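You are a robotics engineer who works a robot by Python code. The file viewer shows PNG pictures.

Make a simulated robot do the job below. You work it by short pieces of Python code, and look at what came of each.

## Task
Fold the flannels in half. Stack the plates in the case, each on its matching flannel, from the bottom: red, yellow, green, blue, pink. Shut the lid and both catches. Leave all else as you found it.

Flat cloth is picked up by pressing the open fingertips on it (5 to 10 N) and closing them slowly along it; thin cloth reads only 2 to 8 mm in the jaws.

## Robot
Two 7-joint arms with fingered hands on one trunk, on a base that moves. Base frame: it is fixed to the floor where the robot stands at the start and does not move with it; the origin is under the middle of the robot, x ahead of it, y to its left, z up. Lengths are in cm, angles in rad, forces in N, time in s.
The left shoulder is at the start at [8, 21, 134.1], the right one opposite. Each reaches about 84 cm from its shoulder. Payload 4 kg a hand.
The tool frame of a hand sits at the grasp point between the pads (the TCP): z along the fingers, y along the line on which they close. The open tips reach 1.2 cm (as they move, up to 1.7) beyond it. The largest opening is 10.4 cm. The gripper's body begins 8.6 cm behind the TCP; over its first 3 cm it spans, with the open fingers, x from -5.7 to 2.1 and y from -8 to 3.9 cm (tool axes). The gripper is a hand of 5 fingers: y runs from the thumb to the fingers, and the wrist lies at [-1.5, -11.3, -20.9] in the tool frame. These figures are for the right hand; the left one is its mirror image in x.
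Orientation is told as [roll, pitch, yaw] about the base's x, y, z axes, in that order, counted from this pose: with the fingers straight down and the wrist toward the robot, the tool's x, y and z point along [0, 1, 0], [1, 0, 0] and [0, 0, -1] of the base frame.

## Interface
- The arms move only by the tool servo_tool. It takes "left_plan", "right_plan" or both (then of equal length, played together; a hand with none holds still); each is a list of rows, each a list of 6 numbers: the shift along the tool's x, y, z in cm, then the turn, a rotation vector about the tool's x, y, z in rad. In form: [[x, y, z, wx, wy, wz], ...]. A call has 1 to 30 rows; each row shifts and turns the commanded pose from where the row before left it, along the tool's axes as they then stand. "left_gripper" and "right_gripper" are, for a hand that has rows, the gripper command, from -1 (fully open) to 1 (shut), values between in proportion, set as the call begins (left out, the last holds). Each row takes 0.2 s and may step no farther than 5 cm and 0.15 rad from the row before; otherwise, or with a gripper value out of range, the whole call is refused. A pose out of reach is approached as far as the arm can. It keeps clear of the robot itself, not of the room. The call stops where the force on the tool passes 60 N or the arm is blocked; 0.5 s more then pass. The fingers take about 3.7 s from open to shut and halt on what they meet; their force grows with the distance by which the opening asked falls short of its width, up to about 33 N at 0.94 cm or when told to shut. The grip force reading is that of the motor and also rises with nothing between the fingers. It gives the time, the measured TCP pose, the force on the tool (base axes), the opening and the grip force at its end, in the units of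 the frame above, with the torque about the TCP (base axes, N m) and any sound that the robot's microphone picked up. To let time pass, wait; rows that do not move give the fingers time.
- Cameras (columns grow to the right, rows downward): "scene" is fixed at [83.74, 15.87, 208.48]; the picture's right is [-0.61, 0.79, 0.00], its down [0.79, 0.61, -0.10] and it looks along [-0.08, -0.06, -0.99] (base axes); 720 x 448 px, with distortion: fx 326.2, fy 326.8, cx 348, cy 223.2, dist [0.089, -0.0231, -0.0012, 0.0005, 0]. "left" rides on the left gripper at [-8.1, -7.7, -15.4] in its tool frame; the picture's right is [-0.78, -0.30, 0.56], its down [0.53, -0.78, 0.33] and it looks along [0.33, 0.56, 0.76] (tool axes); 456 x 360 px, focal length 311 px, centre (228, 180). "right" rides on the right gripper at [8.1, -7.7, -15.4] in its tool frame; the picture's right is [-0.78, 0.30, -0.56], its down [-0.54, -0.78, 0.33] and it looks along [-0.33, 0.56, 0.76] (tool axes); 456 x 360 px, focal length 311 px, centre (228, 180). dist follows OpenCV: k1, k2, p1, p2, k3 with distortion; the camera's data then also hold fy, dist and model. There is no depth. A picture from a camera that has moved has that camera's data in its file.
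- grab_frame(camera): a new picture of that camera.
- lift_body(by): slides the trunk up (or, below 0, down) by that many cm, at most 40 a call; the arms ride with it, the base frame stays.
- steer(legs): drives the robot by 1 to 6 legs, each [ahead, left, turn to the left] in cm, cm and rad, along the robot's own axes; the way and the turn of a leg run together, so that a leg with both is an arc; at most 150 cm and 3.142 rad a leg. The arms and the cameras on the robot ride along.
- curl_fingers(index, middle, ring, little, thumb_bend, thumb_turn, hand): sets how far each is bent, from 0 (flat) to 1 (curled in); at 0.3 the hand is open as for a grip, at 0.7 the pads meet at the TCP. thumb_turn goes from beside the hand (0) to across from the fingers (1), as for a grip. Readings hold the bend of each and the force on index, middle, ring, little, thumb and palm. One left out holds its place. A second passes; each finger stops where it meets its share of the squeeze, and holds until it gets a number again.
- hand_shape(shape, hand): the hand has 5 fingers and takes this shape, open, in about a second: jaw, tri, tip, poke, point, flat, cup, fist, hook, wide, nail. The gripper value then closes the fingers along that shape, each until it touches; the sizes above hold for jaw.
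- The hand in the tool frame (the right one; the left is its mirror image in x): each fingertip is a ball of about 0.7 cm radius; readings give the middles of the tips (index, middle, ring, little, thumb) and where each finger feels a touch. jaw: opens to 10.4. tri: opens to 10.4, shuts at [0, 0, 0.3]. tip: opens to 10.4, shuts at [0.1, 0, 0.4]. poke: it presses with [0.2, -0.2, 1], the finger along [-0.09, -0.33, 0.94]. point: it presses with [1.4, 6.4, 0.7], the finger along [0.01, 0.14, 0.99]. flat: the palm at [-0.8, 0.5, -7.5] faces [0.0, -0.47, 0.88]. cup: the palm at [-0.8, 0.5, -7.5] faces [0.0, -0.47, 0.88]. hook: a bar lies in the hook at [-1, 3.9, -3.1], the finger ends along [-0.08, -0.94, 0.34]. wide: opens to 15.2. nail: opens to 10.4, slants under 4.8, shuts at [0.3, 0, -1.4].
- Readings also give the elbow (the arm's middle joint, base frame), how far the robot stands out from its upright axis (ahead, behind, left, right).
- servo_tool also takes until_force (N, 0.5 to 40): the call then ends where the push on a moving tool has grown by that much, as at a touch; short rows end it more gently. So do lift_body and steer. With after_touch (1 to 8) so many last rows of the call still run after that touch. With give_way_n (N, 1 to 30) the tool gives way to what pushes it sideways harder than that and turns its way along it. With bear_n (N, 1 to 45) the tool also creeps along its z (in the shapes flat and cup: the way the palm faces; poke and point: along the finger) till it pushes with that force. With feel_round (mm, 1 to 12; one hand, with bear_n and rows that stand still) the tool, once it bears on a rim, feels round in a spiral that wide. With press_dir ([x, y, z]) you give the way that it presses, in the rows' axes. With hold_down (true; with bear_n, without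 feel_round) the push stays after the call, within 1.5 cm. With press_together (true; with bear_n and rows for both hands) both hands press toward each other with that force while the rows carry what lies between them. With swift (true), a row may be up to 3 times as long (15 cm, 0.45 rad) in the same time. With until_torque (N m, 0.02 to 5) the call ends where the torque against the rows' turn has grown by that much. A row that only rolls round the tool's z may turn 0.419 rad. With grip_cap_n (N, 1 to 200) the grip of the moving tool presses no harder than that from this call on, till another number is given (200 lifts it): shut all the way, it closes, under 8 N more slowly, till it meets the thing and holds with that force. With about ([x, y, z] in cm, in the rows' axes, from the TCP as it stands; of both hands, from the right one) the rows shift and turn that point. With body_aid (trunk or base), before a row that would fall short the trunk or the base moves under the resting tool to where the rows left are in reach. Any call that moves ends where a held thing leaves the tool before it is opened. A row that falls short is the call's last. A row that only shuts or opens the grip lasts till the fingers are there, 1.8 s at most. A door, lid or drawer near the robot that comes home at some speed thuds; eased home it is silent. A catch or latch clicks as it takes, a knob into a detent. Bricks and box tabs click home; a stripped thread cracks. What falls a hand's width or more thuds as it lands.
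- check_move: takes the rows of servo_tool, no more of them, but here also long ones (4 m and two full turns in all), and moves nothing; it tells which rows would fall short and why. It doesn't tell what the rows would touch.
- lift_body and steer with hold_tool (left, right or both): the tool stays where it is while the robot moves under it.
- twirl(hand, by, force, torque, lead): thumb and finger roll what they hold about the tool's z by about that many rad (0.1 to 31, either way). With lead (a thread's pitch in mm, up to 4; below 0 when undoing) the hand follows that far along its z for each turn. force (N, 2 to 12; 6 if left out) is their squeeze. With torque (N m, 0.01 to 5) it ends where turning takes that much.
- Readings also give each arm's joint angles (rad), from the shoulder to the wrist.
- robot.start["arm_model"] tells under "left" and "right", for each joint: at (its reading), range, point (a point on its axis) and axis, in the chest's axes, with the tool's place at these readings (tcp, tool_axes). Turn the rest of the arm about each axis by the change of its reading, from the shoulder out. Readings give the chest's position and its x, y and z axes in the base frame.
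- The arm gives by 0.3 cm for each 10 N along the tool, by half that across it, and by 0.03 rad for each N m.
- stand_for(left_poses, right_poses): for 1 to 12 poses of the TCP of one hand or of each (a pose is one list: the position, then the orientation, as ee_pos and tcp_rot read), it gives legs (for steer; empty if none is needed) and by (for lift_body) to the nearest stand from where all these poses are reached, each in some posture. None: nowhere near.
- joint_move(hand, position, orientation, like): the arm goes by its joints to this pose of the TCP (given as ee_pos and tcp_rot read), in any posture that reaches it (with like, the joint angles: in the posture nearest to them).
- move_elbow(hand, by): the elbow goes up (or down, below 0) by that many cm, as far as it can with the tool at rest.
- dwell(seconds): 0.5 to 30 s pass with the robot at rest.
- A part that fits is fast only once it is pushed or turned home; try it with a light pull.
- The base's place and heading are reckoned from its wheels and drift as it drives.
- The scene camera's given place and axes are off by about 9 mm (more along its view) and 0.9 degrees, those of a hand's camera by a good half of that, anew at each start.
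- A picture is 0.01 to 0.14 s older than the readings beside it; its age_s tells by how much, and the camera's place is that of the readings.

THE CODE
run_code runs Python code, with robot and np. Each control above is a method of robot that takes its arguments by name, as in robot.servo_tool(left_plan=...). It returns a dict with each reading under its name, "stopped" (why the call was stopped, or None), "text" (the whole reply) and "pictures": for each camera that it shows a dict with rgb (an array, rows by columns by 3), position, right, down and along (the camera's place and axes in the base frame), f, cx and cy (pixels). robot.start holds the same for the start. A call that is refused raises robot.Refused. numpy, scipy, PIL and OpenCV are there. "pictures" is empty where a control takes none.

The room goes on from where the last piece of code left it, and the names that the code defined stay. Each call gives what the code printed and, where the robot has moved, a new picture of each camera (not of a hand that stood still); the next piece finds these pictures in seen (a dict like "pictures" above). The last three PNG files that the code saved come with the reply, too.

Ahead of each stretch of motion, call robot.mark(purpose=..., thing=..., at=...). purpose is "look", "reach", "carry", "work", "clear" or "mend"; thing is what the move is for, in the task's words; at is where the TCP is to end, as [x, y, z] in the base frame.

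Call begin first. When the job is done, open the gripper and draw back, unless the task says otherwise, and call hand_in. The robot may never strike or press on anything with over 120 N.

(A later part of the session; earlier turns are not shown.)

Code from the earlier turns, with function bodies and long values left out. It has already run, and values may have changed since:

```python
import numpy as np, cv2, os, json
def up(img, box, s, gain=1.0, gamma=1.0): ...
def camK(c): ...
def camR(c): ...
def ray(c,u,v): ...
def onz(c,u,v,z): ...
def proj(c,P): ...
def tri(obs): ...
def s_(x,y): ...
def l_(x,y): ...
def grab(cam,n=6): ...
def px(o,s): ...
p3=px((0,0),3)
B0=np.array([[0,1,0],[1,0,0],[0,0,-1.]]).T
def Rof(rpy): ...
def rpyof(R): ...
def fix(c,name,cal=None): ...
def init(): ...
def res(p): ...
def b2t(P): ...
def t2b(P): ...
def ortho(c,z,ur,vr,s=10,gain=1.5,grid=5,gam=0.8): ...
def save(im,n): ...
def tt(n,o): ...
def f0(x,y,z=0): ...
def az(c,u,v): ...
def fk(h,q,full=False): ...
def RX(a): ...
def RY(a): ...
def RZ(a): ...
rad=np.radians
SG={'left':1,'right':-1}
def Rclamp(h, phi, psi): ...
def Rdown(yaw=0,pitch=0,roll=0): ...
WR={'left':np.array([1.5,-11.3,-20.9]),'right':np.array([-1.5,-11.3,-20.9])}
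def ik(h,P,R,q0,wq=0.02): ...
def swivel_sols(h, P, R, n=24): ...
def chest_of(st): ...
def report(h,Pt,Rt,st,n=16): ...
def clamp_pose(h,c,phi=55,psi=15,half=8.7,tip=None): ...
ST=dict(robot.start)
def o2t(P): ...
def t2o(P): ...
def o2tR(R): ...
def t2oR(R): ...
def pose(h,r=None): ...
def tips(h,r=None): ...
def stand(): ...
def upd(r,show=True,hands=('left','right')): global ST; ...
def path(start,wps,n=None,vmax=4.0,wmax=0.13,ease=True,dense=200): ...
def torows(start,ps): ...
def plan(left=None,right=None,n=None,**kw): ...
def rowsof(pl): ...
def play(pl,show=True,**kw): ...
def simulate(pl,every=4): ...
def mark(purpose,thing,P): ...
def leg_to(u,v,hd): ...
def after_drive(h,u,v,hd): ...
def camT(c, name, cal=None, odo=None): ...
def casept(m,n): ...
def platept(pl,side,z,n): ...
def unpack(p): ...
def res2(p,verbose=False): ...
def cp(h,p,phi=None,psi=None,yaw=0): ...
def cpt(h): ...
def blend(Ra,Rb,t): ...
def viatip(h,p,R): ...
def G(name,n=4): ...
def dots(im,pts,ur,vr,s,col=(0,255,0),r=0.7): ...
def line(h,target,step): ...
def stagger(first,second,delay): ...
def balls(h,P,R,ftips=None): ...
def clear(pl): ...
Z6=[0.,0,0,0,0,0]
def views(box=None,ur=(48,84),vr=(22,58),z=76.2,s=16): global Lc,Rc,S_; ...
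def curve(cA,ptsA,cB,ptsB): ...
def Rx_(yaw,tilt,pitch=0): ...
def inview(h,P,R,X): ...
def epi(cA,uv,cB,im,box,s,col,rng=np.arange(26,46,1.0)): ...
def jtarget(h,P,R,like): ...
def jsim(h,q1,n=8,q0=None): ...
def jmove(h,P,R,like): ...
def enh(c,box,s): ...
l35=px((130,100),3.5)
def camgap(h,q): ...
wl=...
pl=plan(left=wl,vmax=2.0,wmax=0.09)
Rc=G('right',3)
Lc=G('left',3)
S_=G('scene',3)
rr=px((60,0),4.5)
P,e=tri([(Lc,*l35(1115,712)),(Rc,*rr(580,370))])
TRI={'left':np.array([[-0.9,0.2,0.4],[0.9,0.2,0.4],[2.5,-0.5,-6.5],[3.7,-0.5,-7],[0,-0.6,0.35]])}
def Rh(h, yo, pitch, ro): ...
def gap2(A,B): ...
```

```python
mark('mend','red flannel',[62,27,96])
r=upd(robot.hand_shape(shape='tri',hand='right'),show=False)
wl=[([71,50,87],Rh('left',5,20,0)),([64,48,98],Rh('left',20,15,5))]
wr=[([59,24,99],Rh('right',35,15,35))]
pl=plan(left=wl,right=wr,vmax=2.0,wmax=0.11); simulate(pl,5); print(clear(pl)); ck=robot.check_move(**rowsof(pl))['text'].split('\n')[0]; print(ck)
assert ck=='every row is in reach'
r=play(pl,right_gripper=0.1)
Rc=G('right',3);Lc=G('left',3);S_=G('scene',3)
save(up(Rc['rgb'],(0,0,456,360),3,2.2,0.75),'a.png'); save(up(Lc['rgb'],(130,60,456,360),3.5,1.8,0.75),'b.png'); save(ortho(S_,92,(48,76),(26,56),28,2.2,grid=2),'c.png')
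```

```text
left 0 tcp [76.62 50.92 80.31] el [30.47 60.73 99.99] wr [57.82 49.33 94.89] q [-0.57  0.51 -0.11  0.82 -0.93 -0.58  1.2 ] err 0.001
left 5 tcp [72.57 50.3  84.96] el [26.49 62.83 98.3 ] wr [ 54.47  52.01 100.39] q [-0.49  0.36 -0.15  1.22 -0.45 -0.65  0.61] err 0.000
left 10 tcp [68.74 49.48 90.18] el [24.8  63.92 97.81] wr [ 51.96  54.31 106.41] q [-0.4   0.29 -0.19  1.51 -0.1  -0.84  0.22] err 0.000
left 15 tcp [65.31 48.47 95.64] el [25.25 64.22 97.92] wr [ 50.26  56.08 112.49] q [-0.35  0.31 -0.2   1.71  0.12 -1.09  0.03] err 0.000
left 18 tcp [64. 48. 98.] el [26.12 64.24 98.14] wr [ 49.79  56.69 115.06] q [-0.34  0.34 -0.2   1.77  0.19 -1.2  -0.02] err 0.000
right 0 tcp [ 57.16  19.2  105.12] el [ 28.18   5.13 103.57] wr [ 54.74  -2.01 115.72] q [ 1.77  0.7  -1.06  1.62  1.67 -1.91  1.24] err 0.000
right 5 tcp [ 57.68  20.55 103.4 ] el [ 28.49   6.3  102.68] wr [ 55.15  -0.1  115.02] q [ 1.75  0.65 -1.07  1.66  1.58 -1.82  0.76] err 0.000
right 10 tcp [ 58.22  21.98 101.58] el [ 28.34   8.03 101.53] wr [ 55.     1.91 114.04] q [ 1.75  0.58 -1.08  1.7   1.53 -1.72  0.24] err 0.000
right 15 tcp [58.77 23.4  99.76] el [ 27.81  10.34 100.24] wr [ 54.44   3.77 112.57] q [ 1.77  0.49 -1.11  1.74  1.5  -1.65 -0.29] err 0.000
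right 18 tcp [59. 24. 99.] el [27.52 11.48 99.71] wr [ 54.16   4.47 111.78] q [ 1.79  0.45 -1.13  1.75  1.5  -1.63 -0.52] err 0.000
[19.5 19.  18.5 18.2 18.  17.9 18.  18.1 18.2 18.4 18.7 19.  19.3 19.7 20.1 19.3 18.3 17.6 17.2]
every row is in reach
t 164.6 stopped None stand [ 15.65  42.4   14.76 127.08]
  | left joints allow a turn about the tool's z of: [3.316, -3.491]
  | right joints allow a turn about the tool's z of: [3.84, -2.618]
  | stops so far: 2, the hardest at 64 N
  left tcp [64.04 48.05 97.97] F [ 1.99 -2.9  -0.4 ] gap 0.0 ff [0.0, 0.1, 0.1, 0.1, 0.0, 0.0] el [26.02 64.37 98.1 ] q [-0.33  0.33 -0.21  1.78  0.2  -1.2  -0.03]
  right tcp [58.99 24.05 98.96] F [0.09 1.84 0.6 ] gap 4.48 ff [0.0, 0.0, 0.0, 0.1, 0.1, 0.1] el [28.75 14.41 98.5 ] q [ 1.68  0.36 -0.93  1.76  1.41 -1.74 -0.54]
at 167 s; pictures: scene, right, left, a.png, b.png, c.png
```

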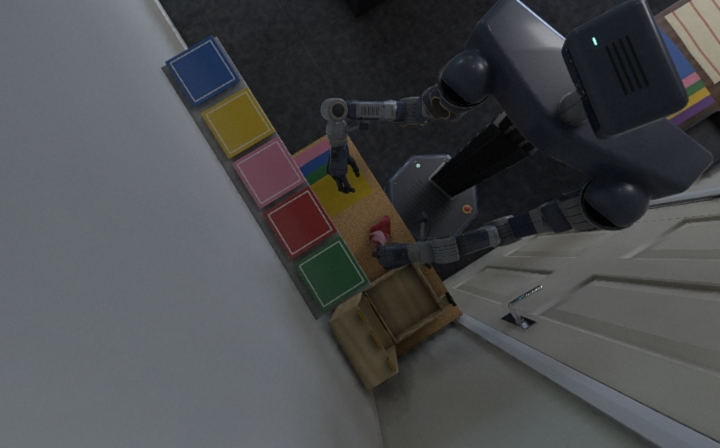

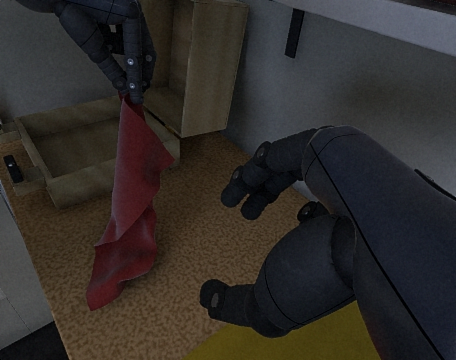

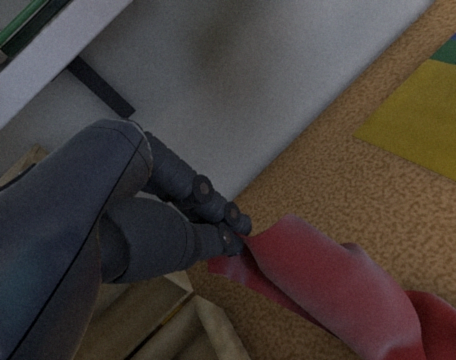

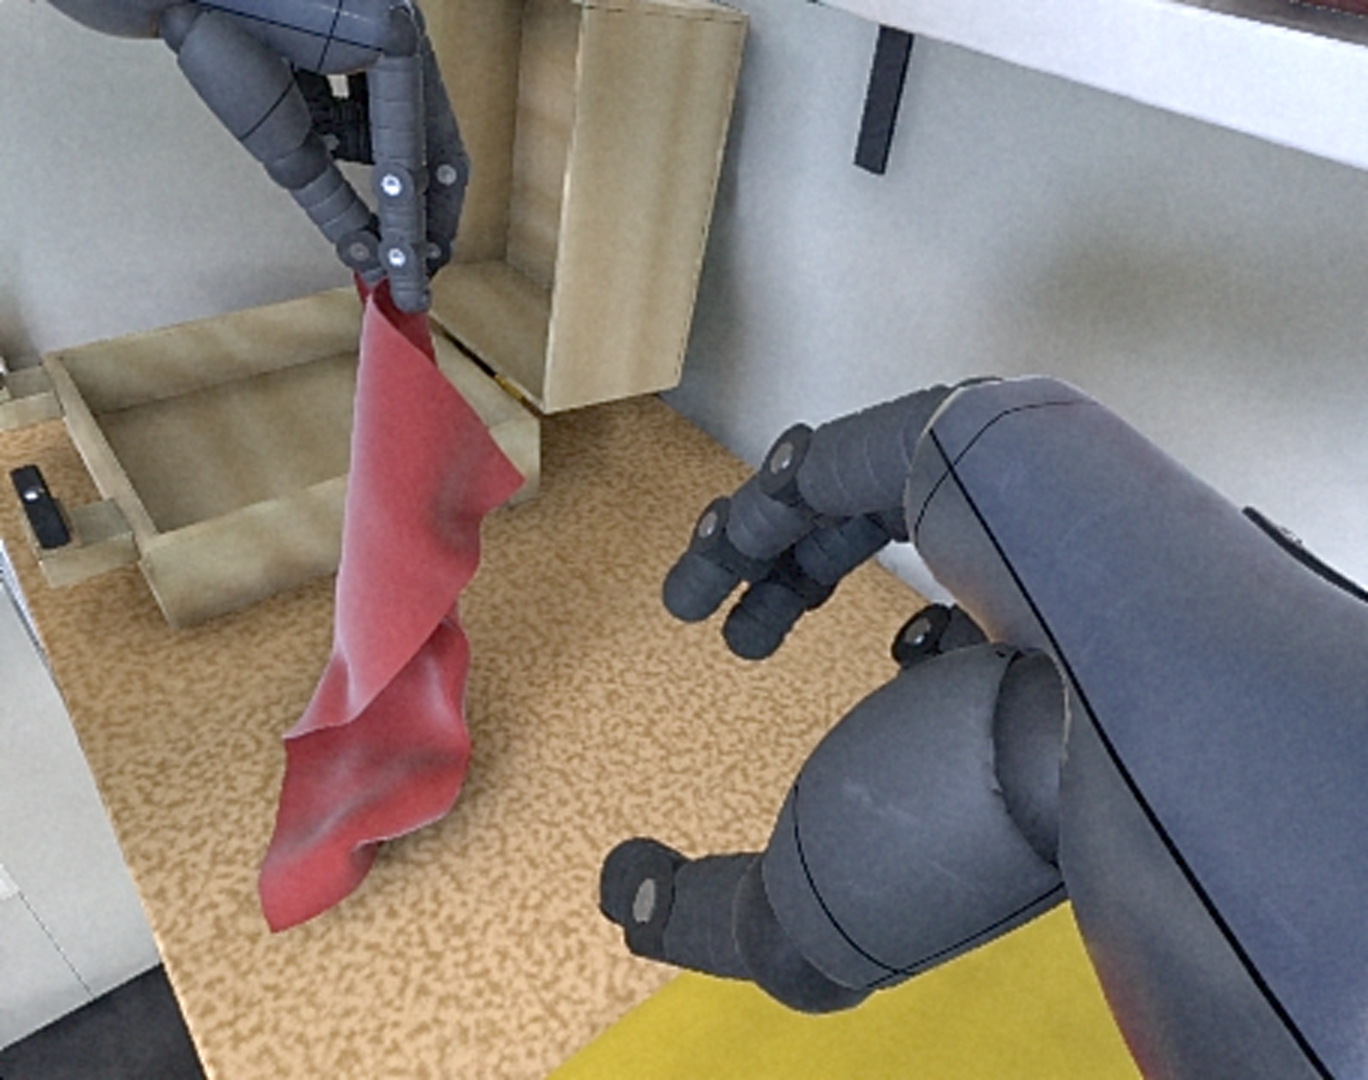

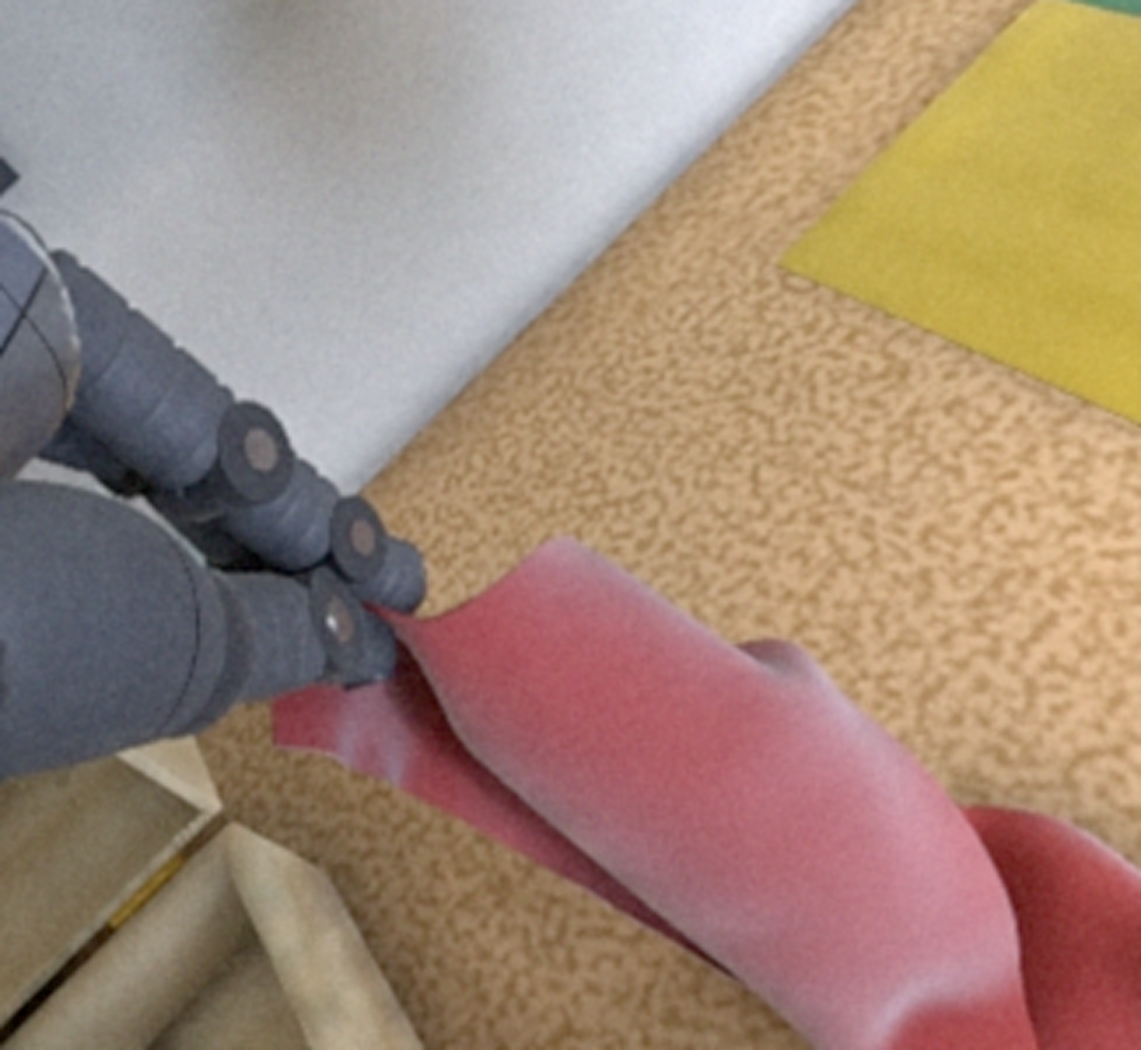

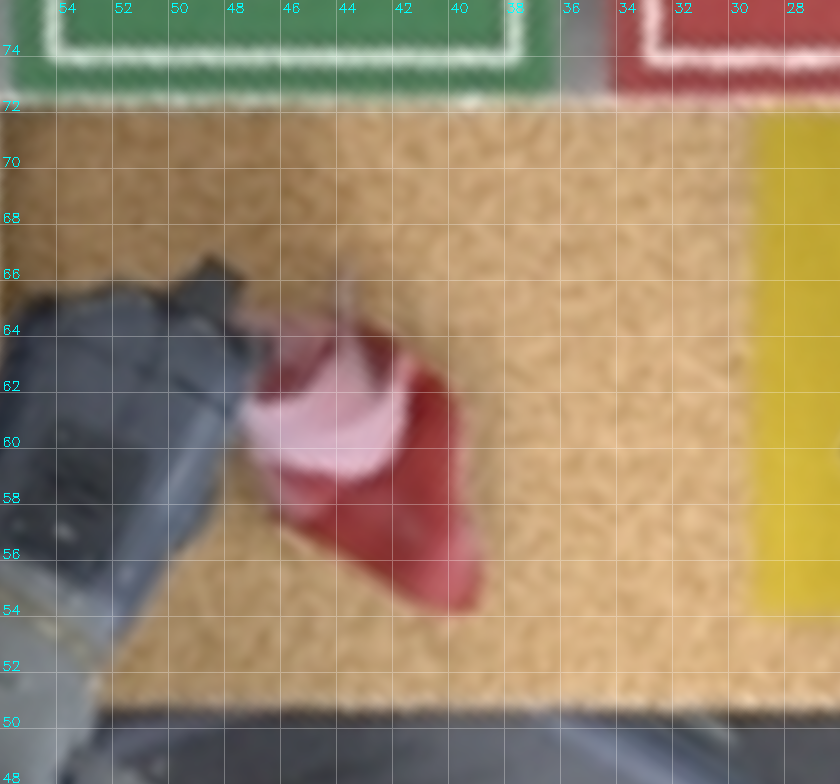

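```python
l35b=px((130,60),3.5)
P,e=tri([(Lc,*l35b(570,536)),(Rc,*p3(524,481))]); print('corner',b2t(P),e)
wl=[([64,48,100],Rx_(-85,16))]
pl=plan(left=wl,vmax=2.0,wmax=0.10); simulate(pl,6)
r=play(pl)
Rc=G('right',2);Lc=G('left',2);S_=G('scene',3)
save(up(Rc['rgb'],(0,0,456,360),3,2.2,0.75),'a.png'); save(up(Lc['rgb'],(130,60,456,360),3.5,1.8,0.75),'b.png'); save(ortho(S_,92,(48,76),(26,56),28,2.2,grid=2),'c.png')
```

```text
corner [67.07 43.64 90.16] [array([5.5, 4.6]), array([ 2.8, -3.6])]
left 0 tcp [64.04 48.05 98.03] el [26.31 64.44 98.21] wr [ 50.04  57.02 115.12] q [-0.32  0.35 -0.21  1.76  0.22 -1.2  -0.07] err 0.001
left 6 tcp [64.02 48.02 98.98] el [30.37 65.67 99.73] wr [ 53.98  59.51 117.31] q [-0.21  0.49 -0.25  1.66  0.55 -1.38 -0.65] err 0.000
left 12 tcp [64.   48.   99.94] el [ 35.15  66.84 102.54] wr [ 58.45  59.51 120.07] q [-0.16  0.68 -0.32  1.49  0.76 -1.59 -1.1 ] err 0.000
left 13 tcp [ 64.  48. 100.] el [ 35.43  66.9  102.75] wr [ 58.71  59.43 120.25] q [-0.16  0.69 -0.33  1.48  0.77 -1.6  -1.13] err 0.000
t 170.2 stopped None stand [ 15.65  42.4   14.76 127.12]
  | left joints allow a turn about the tool's z of: [2.443, -4.363]
  | stops so far: 2, the hardest at 64 N
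  left tcp [63.97 48.   99.95] F [ 1.4  -1.84  0.6 ] gap 0.0 ff [0.0, 0.0, 0.0, 0.0, 0.0, 0.0] el [ 35.16  66.48 102.5 ] q [-0.18  0.67 -0.29  1.5   0.74 -1.62 -1.13]
at 173 s; pictures: scene, left, a.png, b.png, c.png
```

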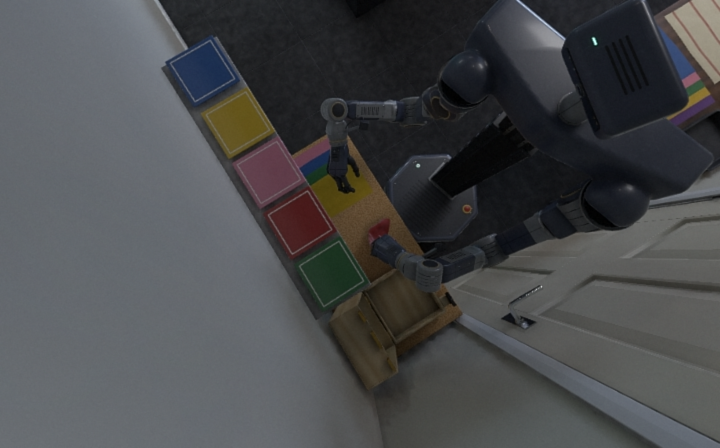

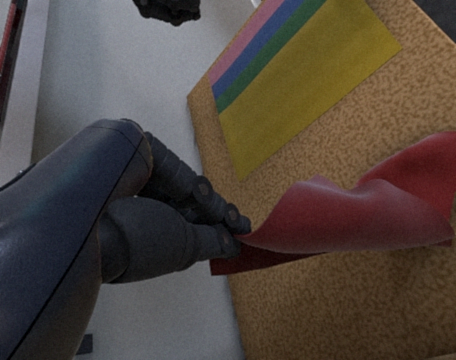

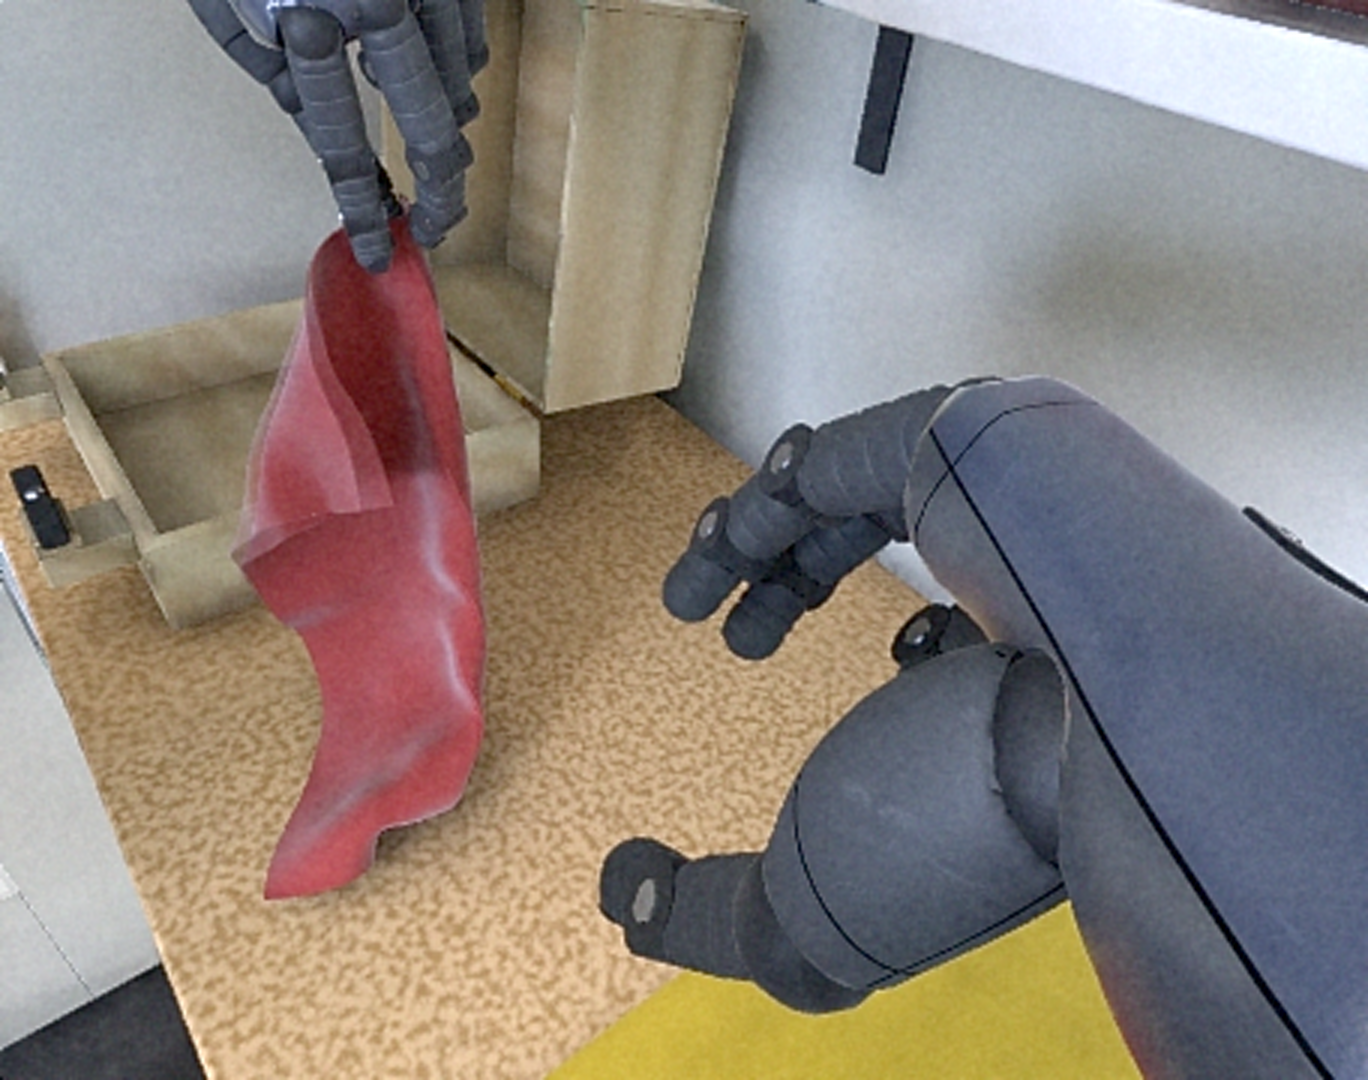

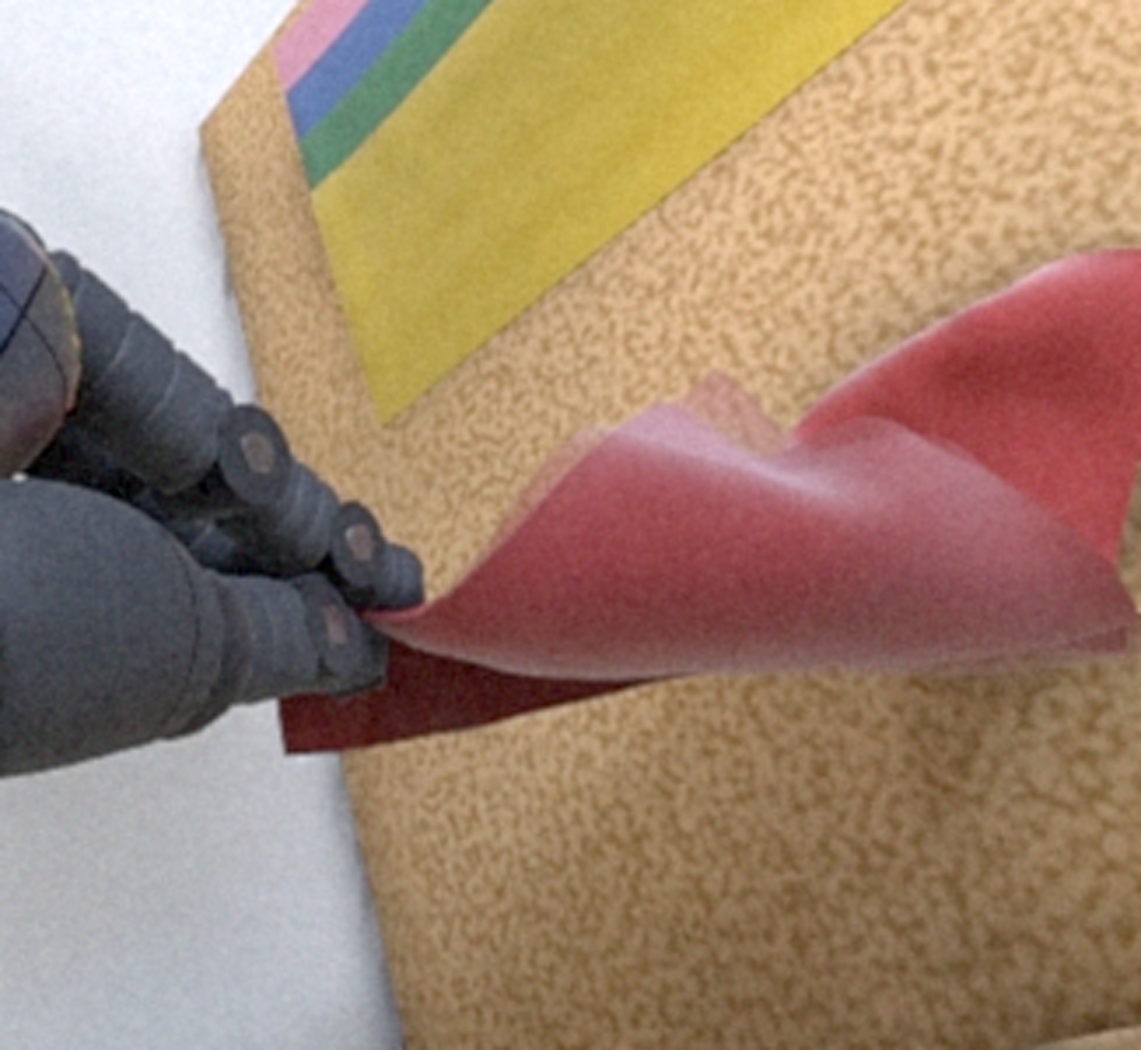

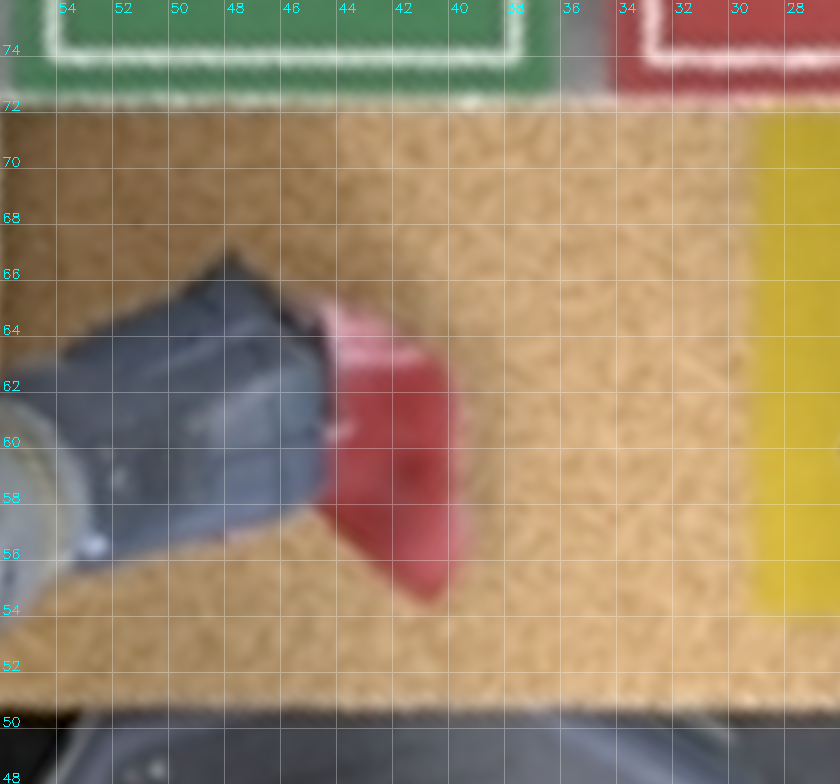

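```python
for i in range(3): Rc=G('right',2)
Rc=G('right',5);Lc=G('left',5); print(Rc['sd'],Lc['sd'])
save(up(Rc['rgb'],(60,60,200,220),7,2.2,0.75),'a.png'); save(up(Lc['rgb'],(200,130,456,290),5,1.8,0.75),'b.png')
```

```text
1.8639103174209595 4.536142349243164
at 173 s; pictures: a.png, b.png
```

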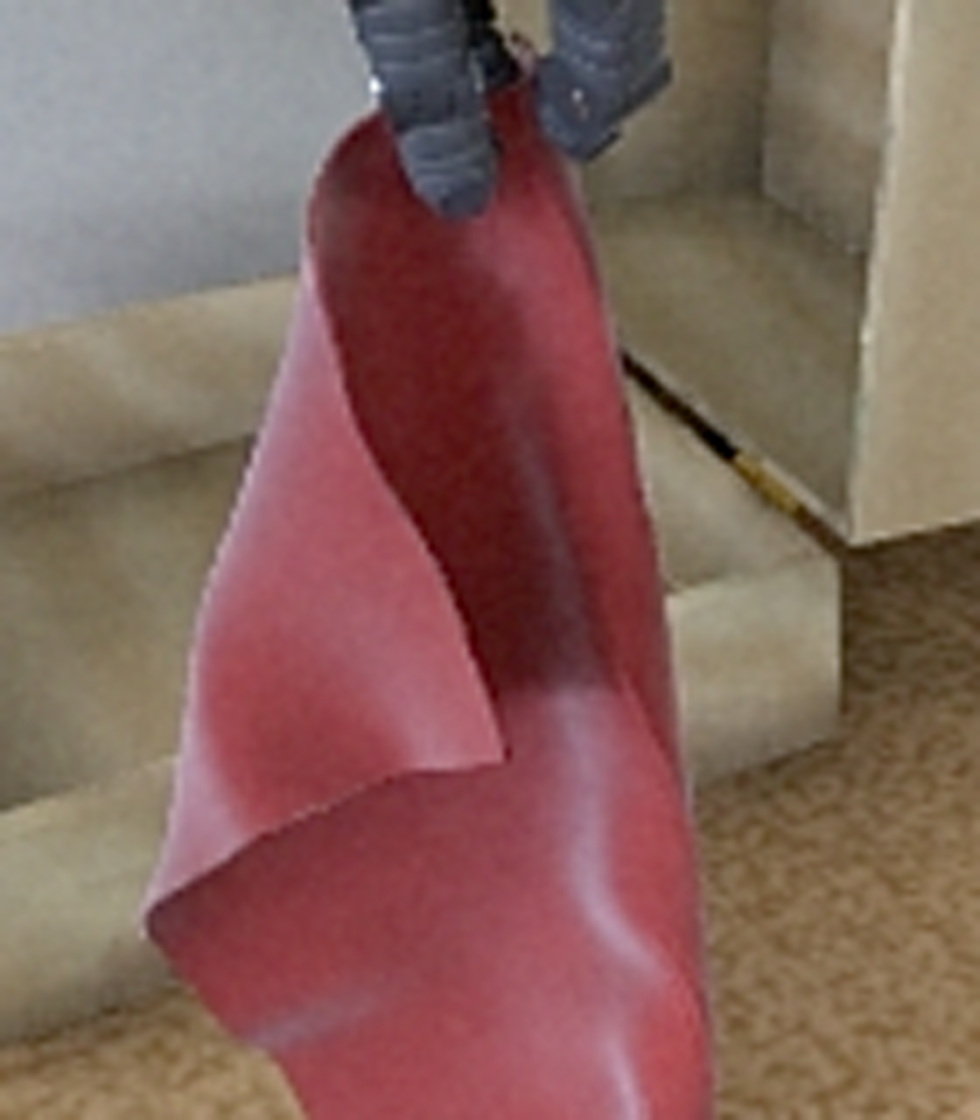

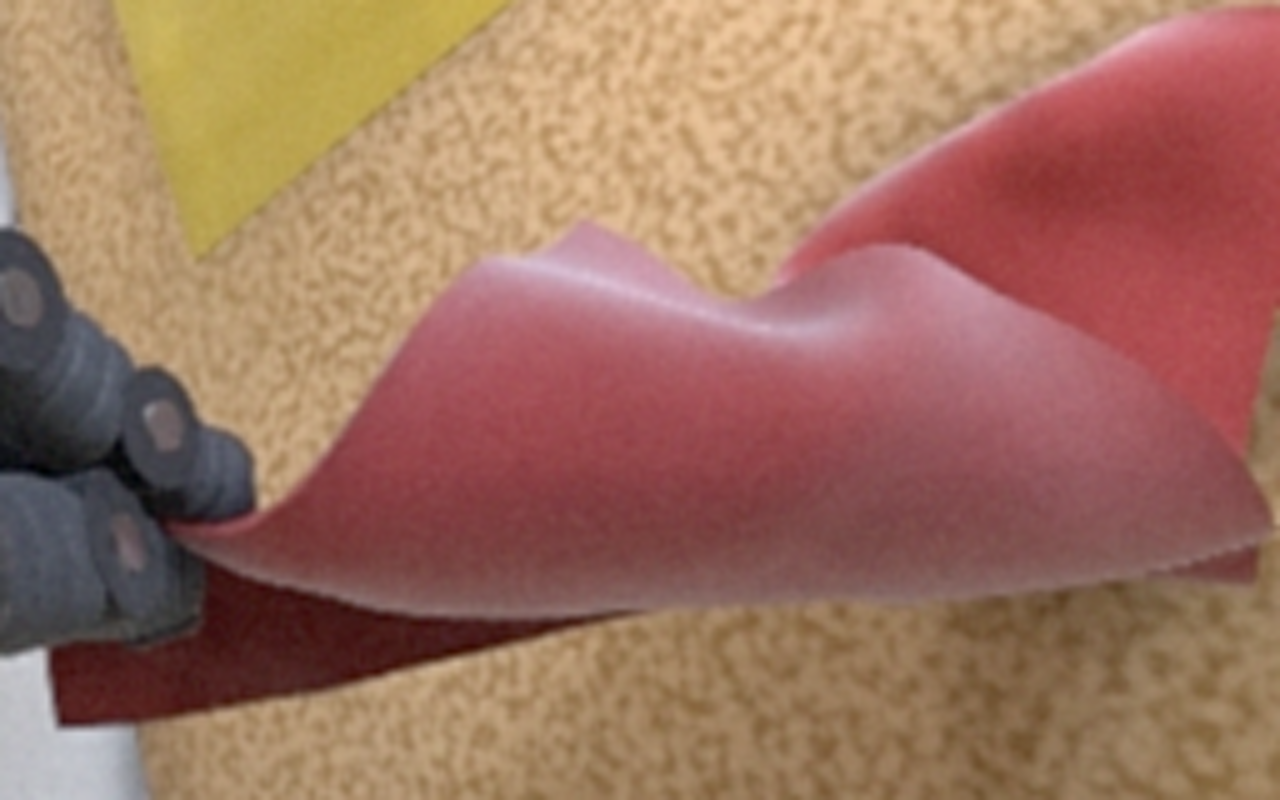

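```python
r7=px((60,60),7); l5=px((200,130),5)
P,e=tri([(Lc,*l5(585,220)),(Rc,*r7(504,763))]); print('corner',b2t(P),e)
print('short'); Cs=curve(Lc,[l5(*x) for x in[(480,262),(420,320),(350,420),(280,505)]],Rc,[r7(*x) for x in[(504,763),(470,640),(420,520),(360,430),(325,310),(308,230),(325,170),(380,115)]])
print('long'); Cl=curve(Lc,[l5(*x) for x in[(660,255),(900,245),(1050,315),(1160,385),(1275,520)]],Rc,[r7(*x) for x in[(504,763),(410,770),(320,808),(240,848),(150,912)]])
print(tips('left')[[0,1,4]],[ (proj(Rc,t2b(t))[0]-[60,60]+.5)*7 for t in tips('left')[[0,1]]])
```

```text
corner [60.87 43.28 91.1 ] [array([ 1.1, -0.5]), array([ 0.6, -0.5])]
short
[60.33 45.52 95.87] [array([ 0., -0.]), array([ 0., -0.])]
[60.34 46.77 97.73] [array([-0.2,  0.1]), array([-0.1,  0.1])]
[60.91 47.97 98.9 ] [array([ 0.1, -0. ]), array([ 0., -0.])]
[61.83 48.64 99.41] [array([ 0.2, -0.1]), array([ 0.1, -0.1])]
long
[60.31 44.24 90.56] [array([ 0.1, -0. ]), array([ 0., -0.])]
[57.44 45.63 89.39] [array([-0.,  0.]), array([-0.,  0.])]
[56.54 47.07 87.83] [array([ 0.2, -0.1]), array([ 0.1, -0. ])]
[56.06 48.3  86.53] [array([ 0.3, -0.1]), array([ 0.1, -0.1])]
[56.15 50.27 84.81] [array([-0.7,  0.3]), array([-0.4,  0.2])]
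[[63.15 47.83 99.24]
 [65.3  47.76 99.78]
 [64.2  48.37 99.63]] [array([456.11, 157.26]), array([580.09, 101.61])]
at 173 s; pictures: none, as the robot has not moved
```

```python
def Ryz(y,z):
    z=np.array(z,float);z/=np.linalg.norm(z); y=np.array(y,float); y-=z*(y@z); y/=np.linalg.norm(y); return np.array([np.cross(y,z),y,z]).T
Rg=Ryz([0.88,0.46,-0.1],[-0.42,0.86,-0.28]); tg=np.array([59.6,45.4,92.4])-0.4*Rg[:,2]
wr=[(tg-9*Rg[:,2],Rg),(tg-3.5*Rg[:,2],Rg)]
pl=plan(right=wr,vmax=2.2,wmax=0.11); full={'right':pl['right']+line('right',(tg,Rg),9)[-1:]}
simulate(full,4); print(clear(full)); ck=robot.check_move(**rowsof(full))['text'].split('\n')[0]; print(ck)
assert ck=='every row is in reach'
mark('mend','red flannel',tg)
r=play(pl,right_gripper=0.3)
Rc=G('right',3);Lc=G('left',3)
save(up(Rc['rgb'],(100,100,360,360),4,2.2,0.75),'a.png'); save(up(Lc['rgb'],(200,60,456,290),5,1.8,0.75),'b.png'); print(tips('right')[[0,1,4]])
```

```text
right 0 tcp [59.48 24.57 98.82] el [29.09 13.99 98.76] wr [ 54.82   4.83 111.35] q [ 1.64  0.37 -0.93  1.73  1.42 -1.71 -0.51] err 0.001
right 4 tcp [62.97 31.09 96.94] el [31.67 13.56 99.06] wr [ 60.56   9.27 106.24] q [ 1.41  0.4  -0.96  1.52  1.49 -1.53 -0.25] err 0.000
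right 8 tcp [63.38 38.42 94.68] el [31.96 15.93 98.33] wr [ 61.97  15.24 100.09] q [ 1.26  0.32 -0.99  1.38  1.56 -1.4  -0.06] err 0.000
right 12 tcp [59.77 45.06 92.51] el [28.31 21.34 97.19] wr [58.36 21.88 97.91] q [ 1.3   0.1  -1.06  1.48  1.38 -1.34 -0.08] err 0.000
[16.8 15.7 14.4 13.1 12.  11.   9.6  8.2  6.8  5.7  4.9  4.6  4.4]
every row is in reach
t 175.9 stopped None stand [ 15.65  42.4   14.76 127.12]
  | right joints allow a turn about the tool's z of: [2.793, -1.571]
  | stops so far: 2, the hardest at 64 N
  right tcp [61.18 42.01 93.45] F [ 0.14  2.28 -0.1 ] gap 3.63 ff [0.0, 0.0, 0.0, 0.0, 0.1, 0.0] el [29.65 19.75 97.4 ] q [ 1.26  0.17 -0.97  1.46  1.43 -1.4  -0.07]
[[63.31 43.67 93.86]
 [63.35 43.12 92.22]
 [58.62 41.2  93.59]]
at 176 s; pictures: scene, right, a.png, b.png
```

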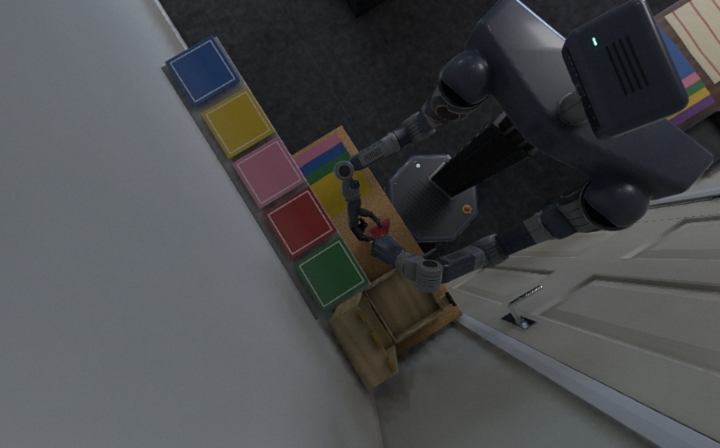

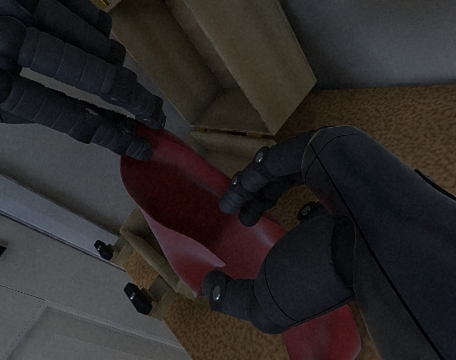

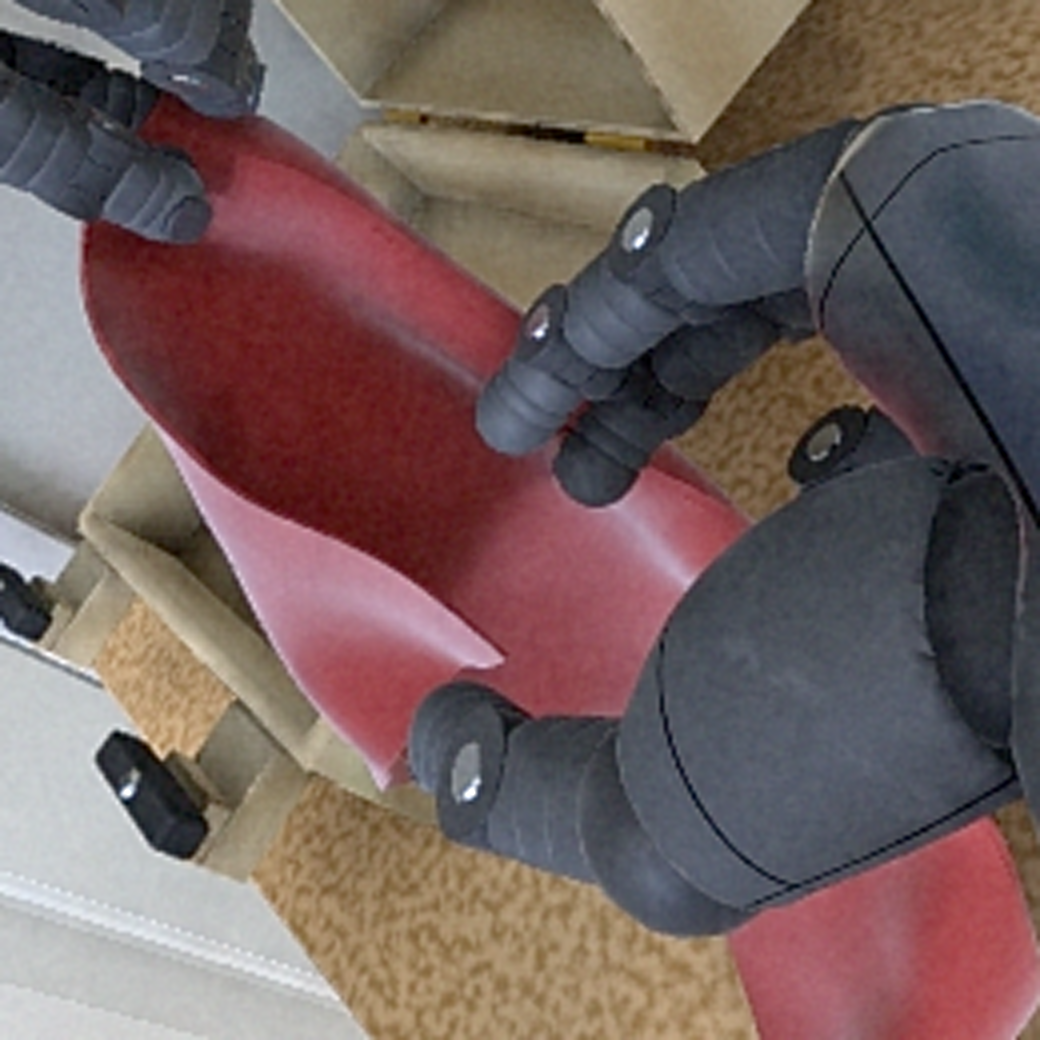

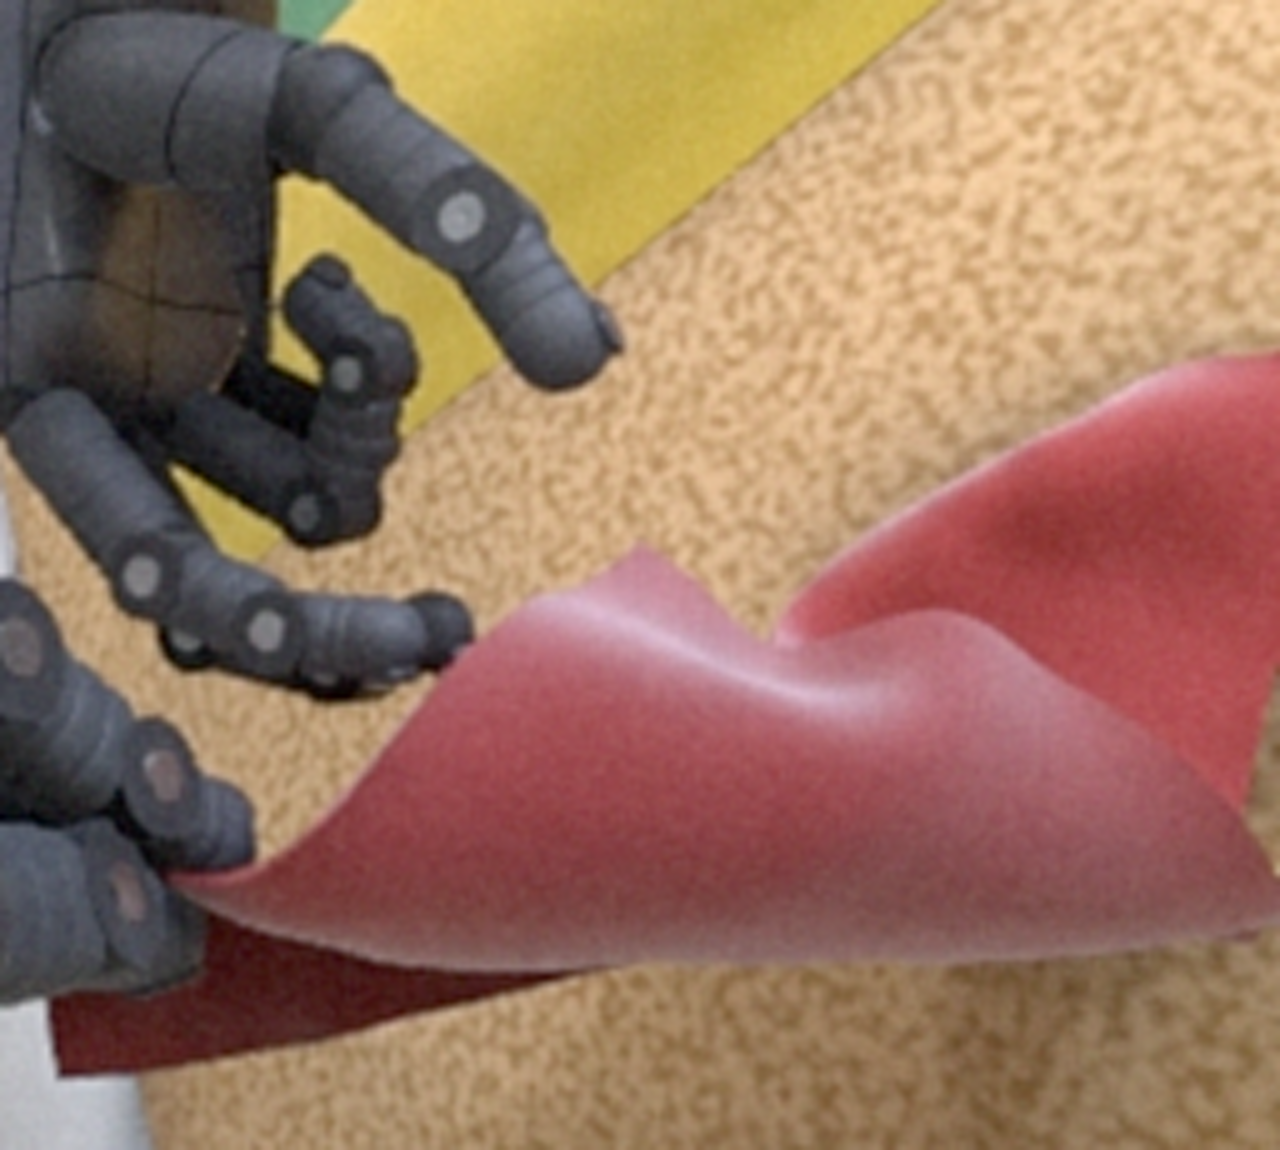

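```python
tg2=tg+0.3*Rg[:,2]+[0.15,0,0]
r=play({'right':line('right',(tg2,Rg),1.0)},show=False)
r=upd(robot.servo_tool(right_plan=[Z6]*8,right_gripper=1.0,grip_cap_n=12)); print(ST['right_fingertips'],ST['right_finger_force'])
Rc=G('right',2);Lc=G('left',2)
save(up(Rc['rgb'],(100,100,360,360),4,2.2,0.75),'a.png'); save(up(Lc['rgb'],(200,60,456,290),5,1.8,0.75),'b.png'); print(tips('right')[[0,1,4]])
```

```text
t 180.5 stopped None stand [ 15.65  42.4   14.76 127.12]
  | right joints allow a turn about the tool's z of: [2.967, -1.745]
  | stops so far: 2, the hardest at 64 N
  left tcp [64.   48.06 99.98] F [ 1.05 -1.75  0.6 ] gap 0.0 ff [0.1, 0.0, 0.0, 0.0, 0.1, 0.0] el [ 35.2   66.38 102.5 ] q [-0.18  0.67 -0.29  1.5   0.74 -1.62 -1.13]
  right tcp [59.82 45.27 92.38] F [ 0.21  1.78 -0.1 ] gap 0.0 ff [0.1, 0.0, 0.1, 0.1, 0.1, 0.0] el [28.08 22.26 97.1 ] q [ 1.25  0.07 -0.98  1.49  1.35 -1.35 -0.09]
[[1.01, 0.15, 0.44], [-0.72, 0.48, 0.51], [-2.51, -0.56, -6.53], [-3.74, -0.66, -7.02], [0.17, -0.73, 0.39]] 11.8
[[59.73 46.   93.21]
 [60.07 45.7  91.51]
 [58.99 45.35 92.49]]
at 181 s; pictures: scene, right, a.png, b.png
```

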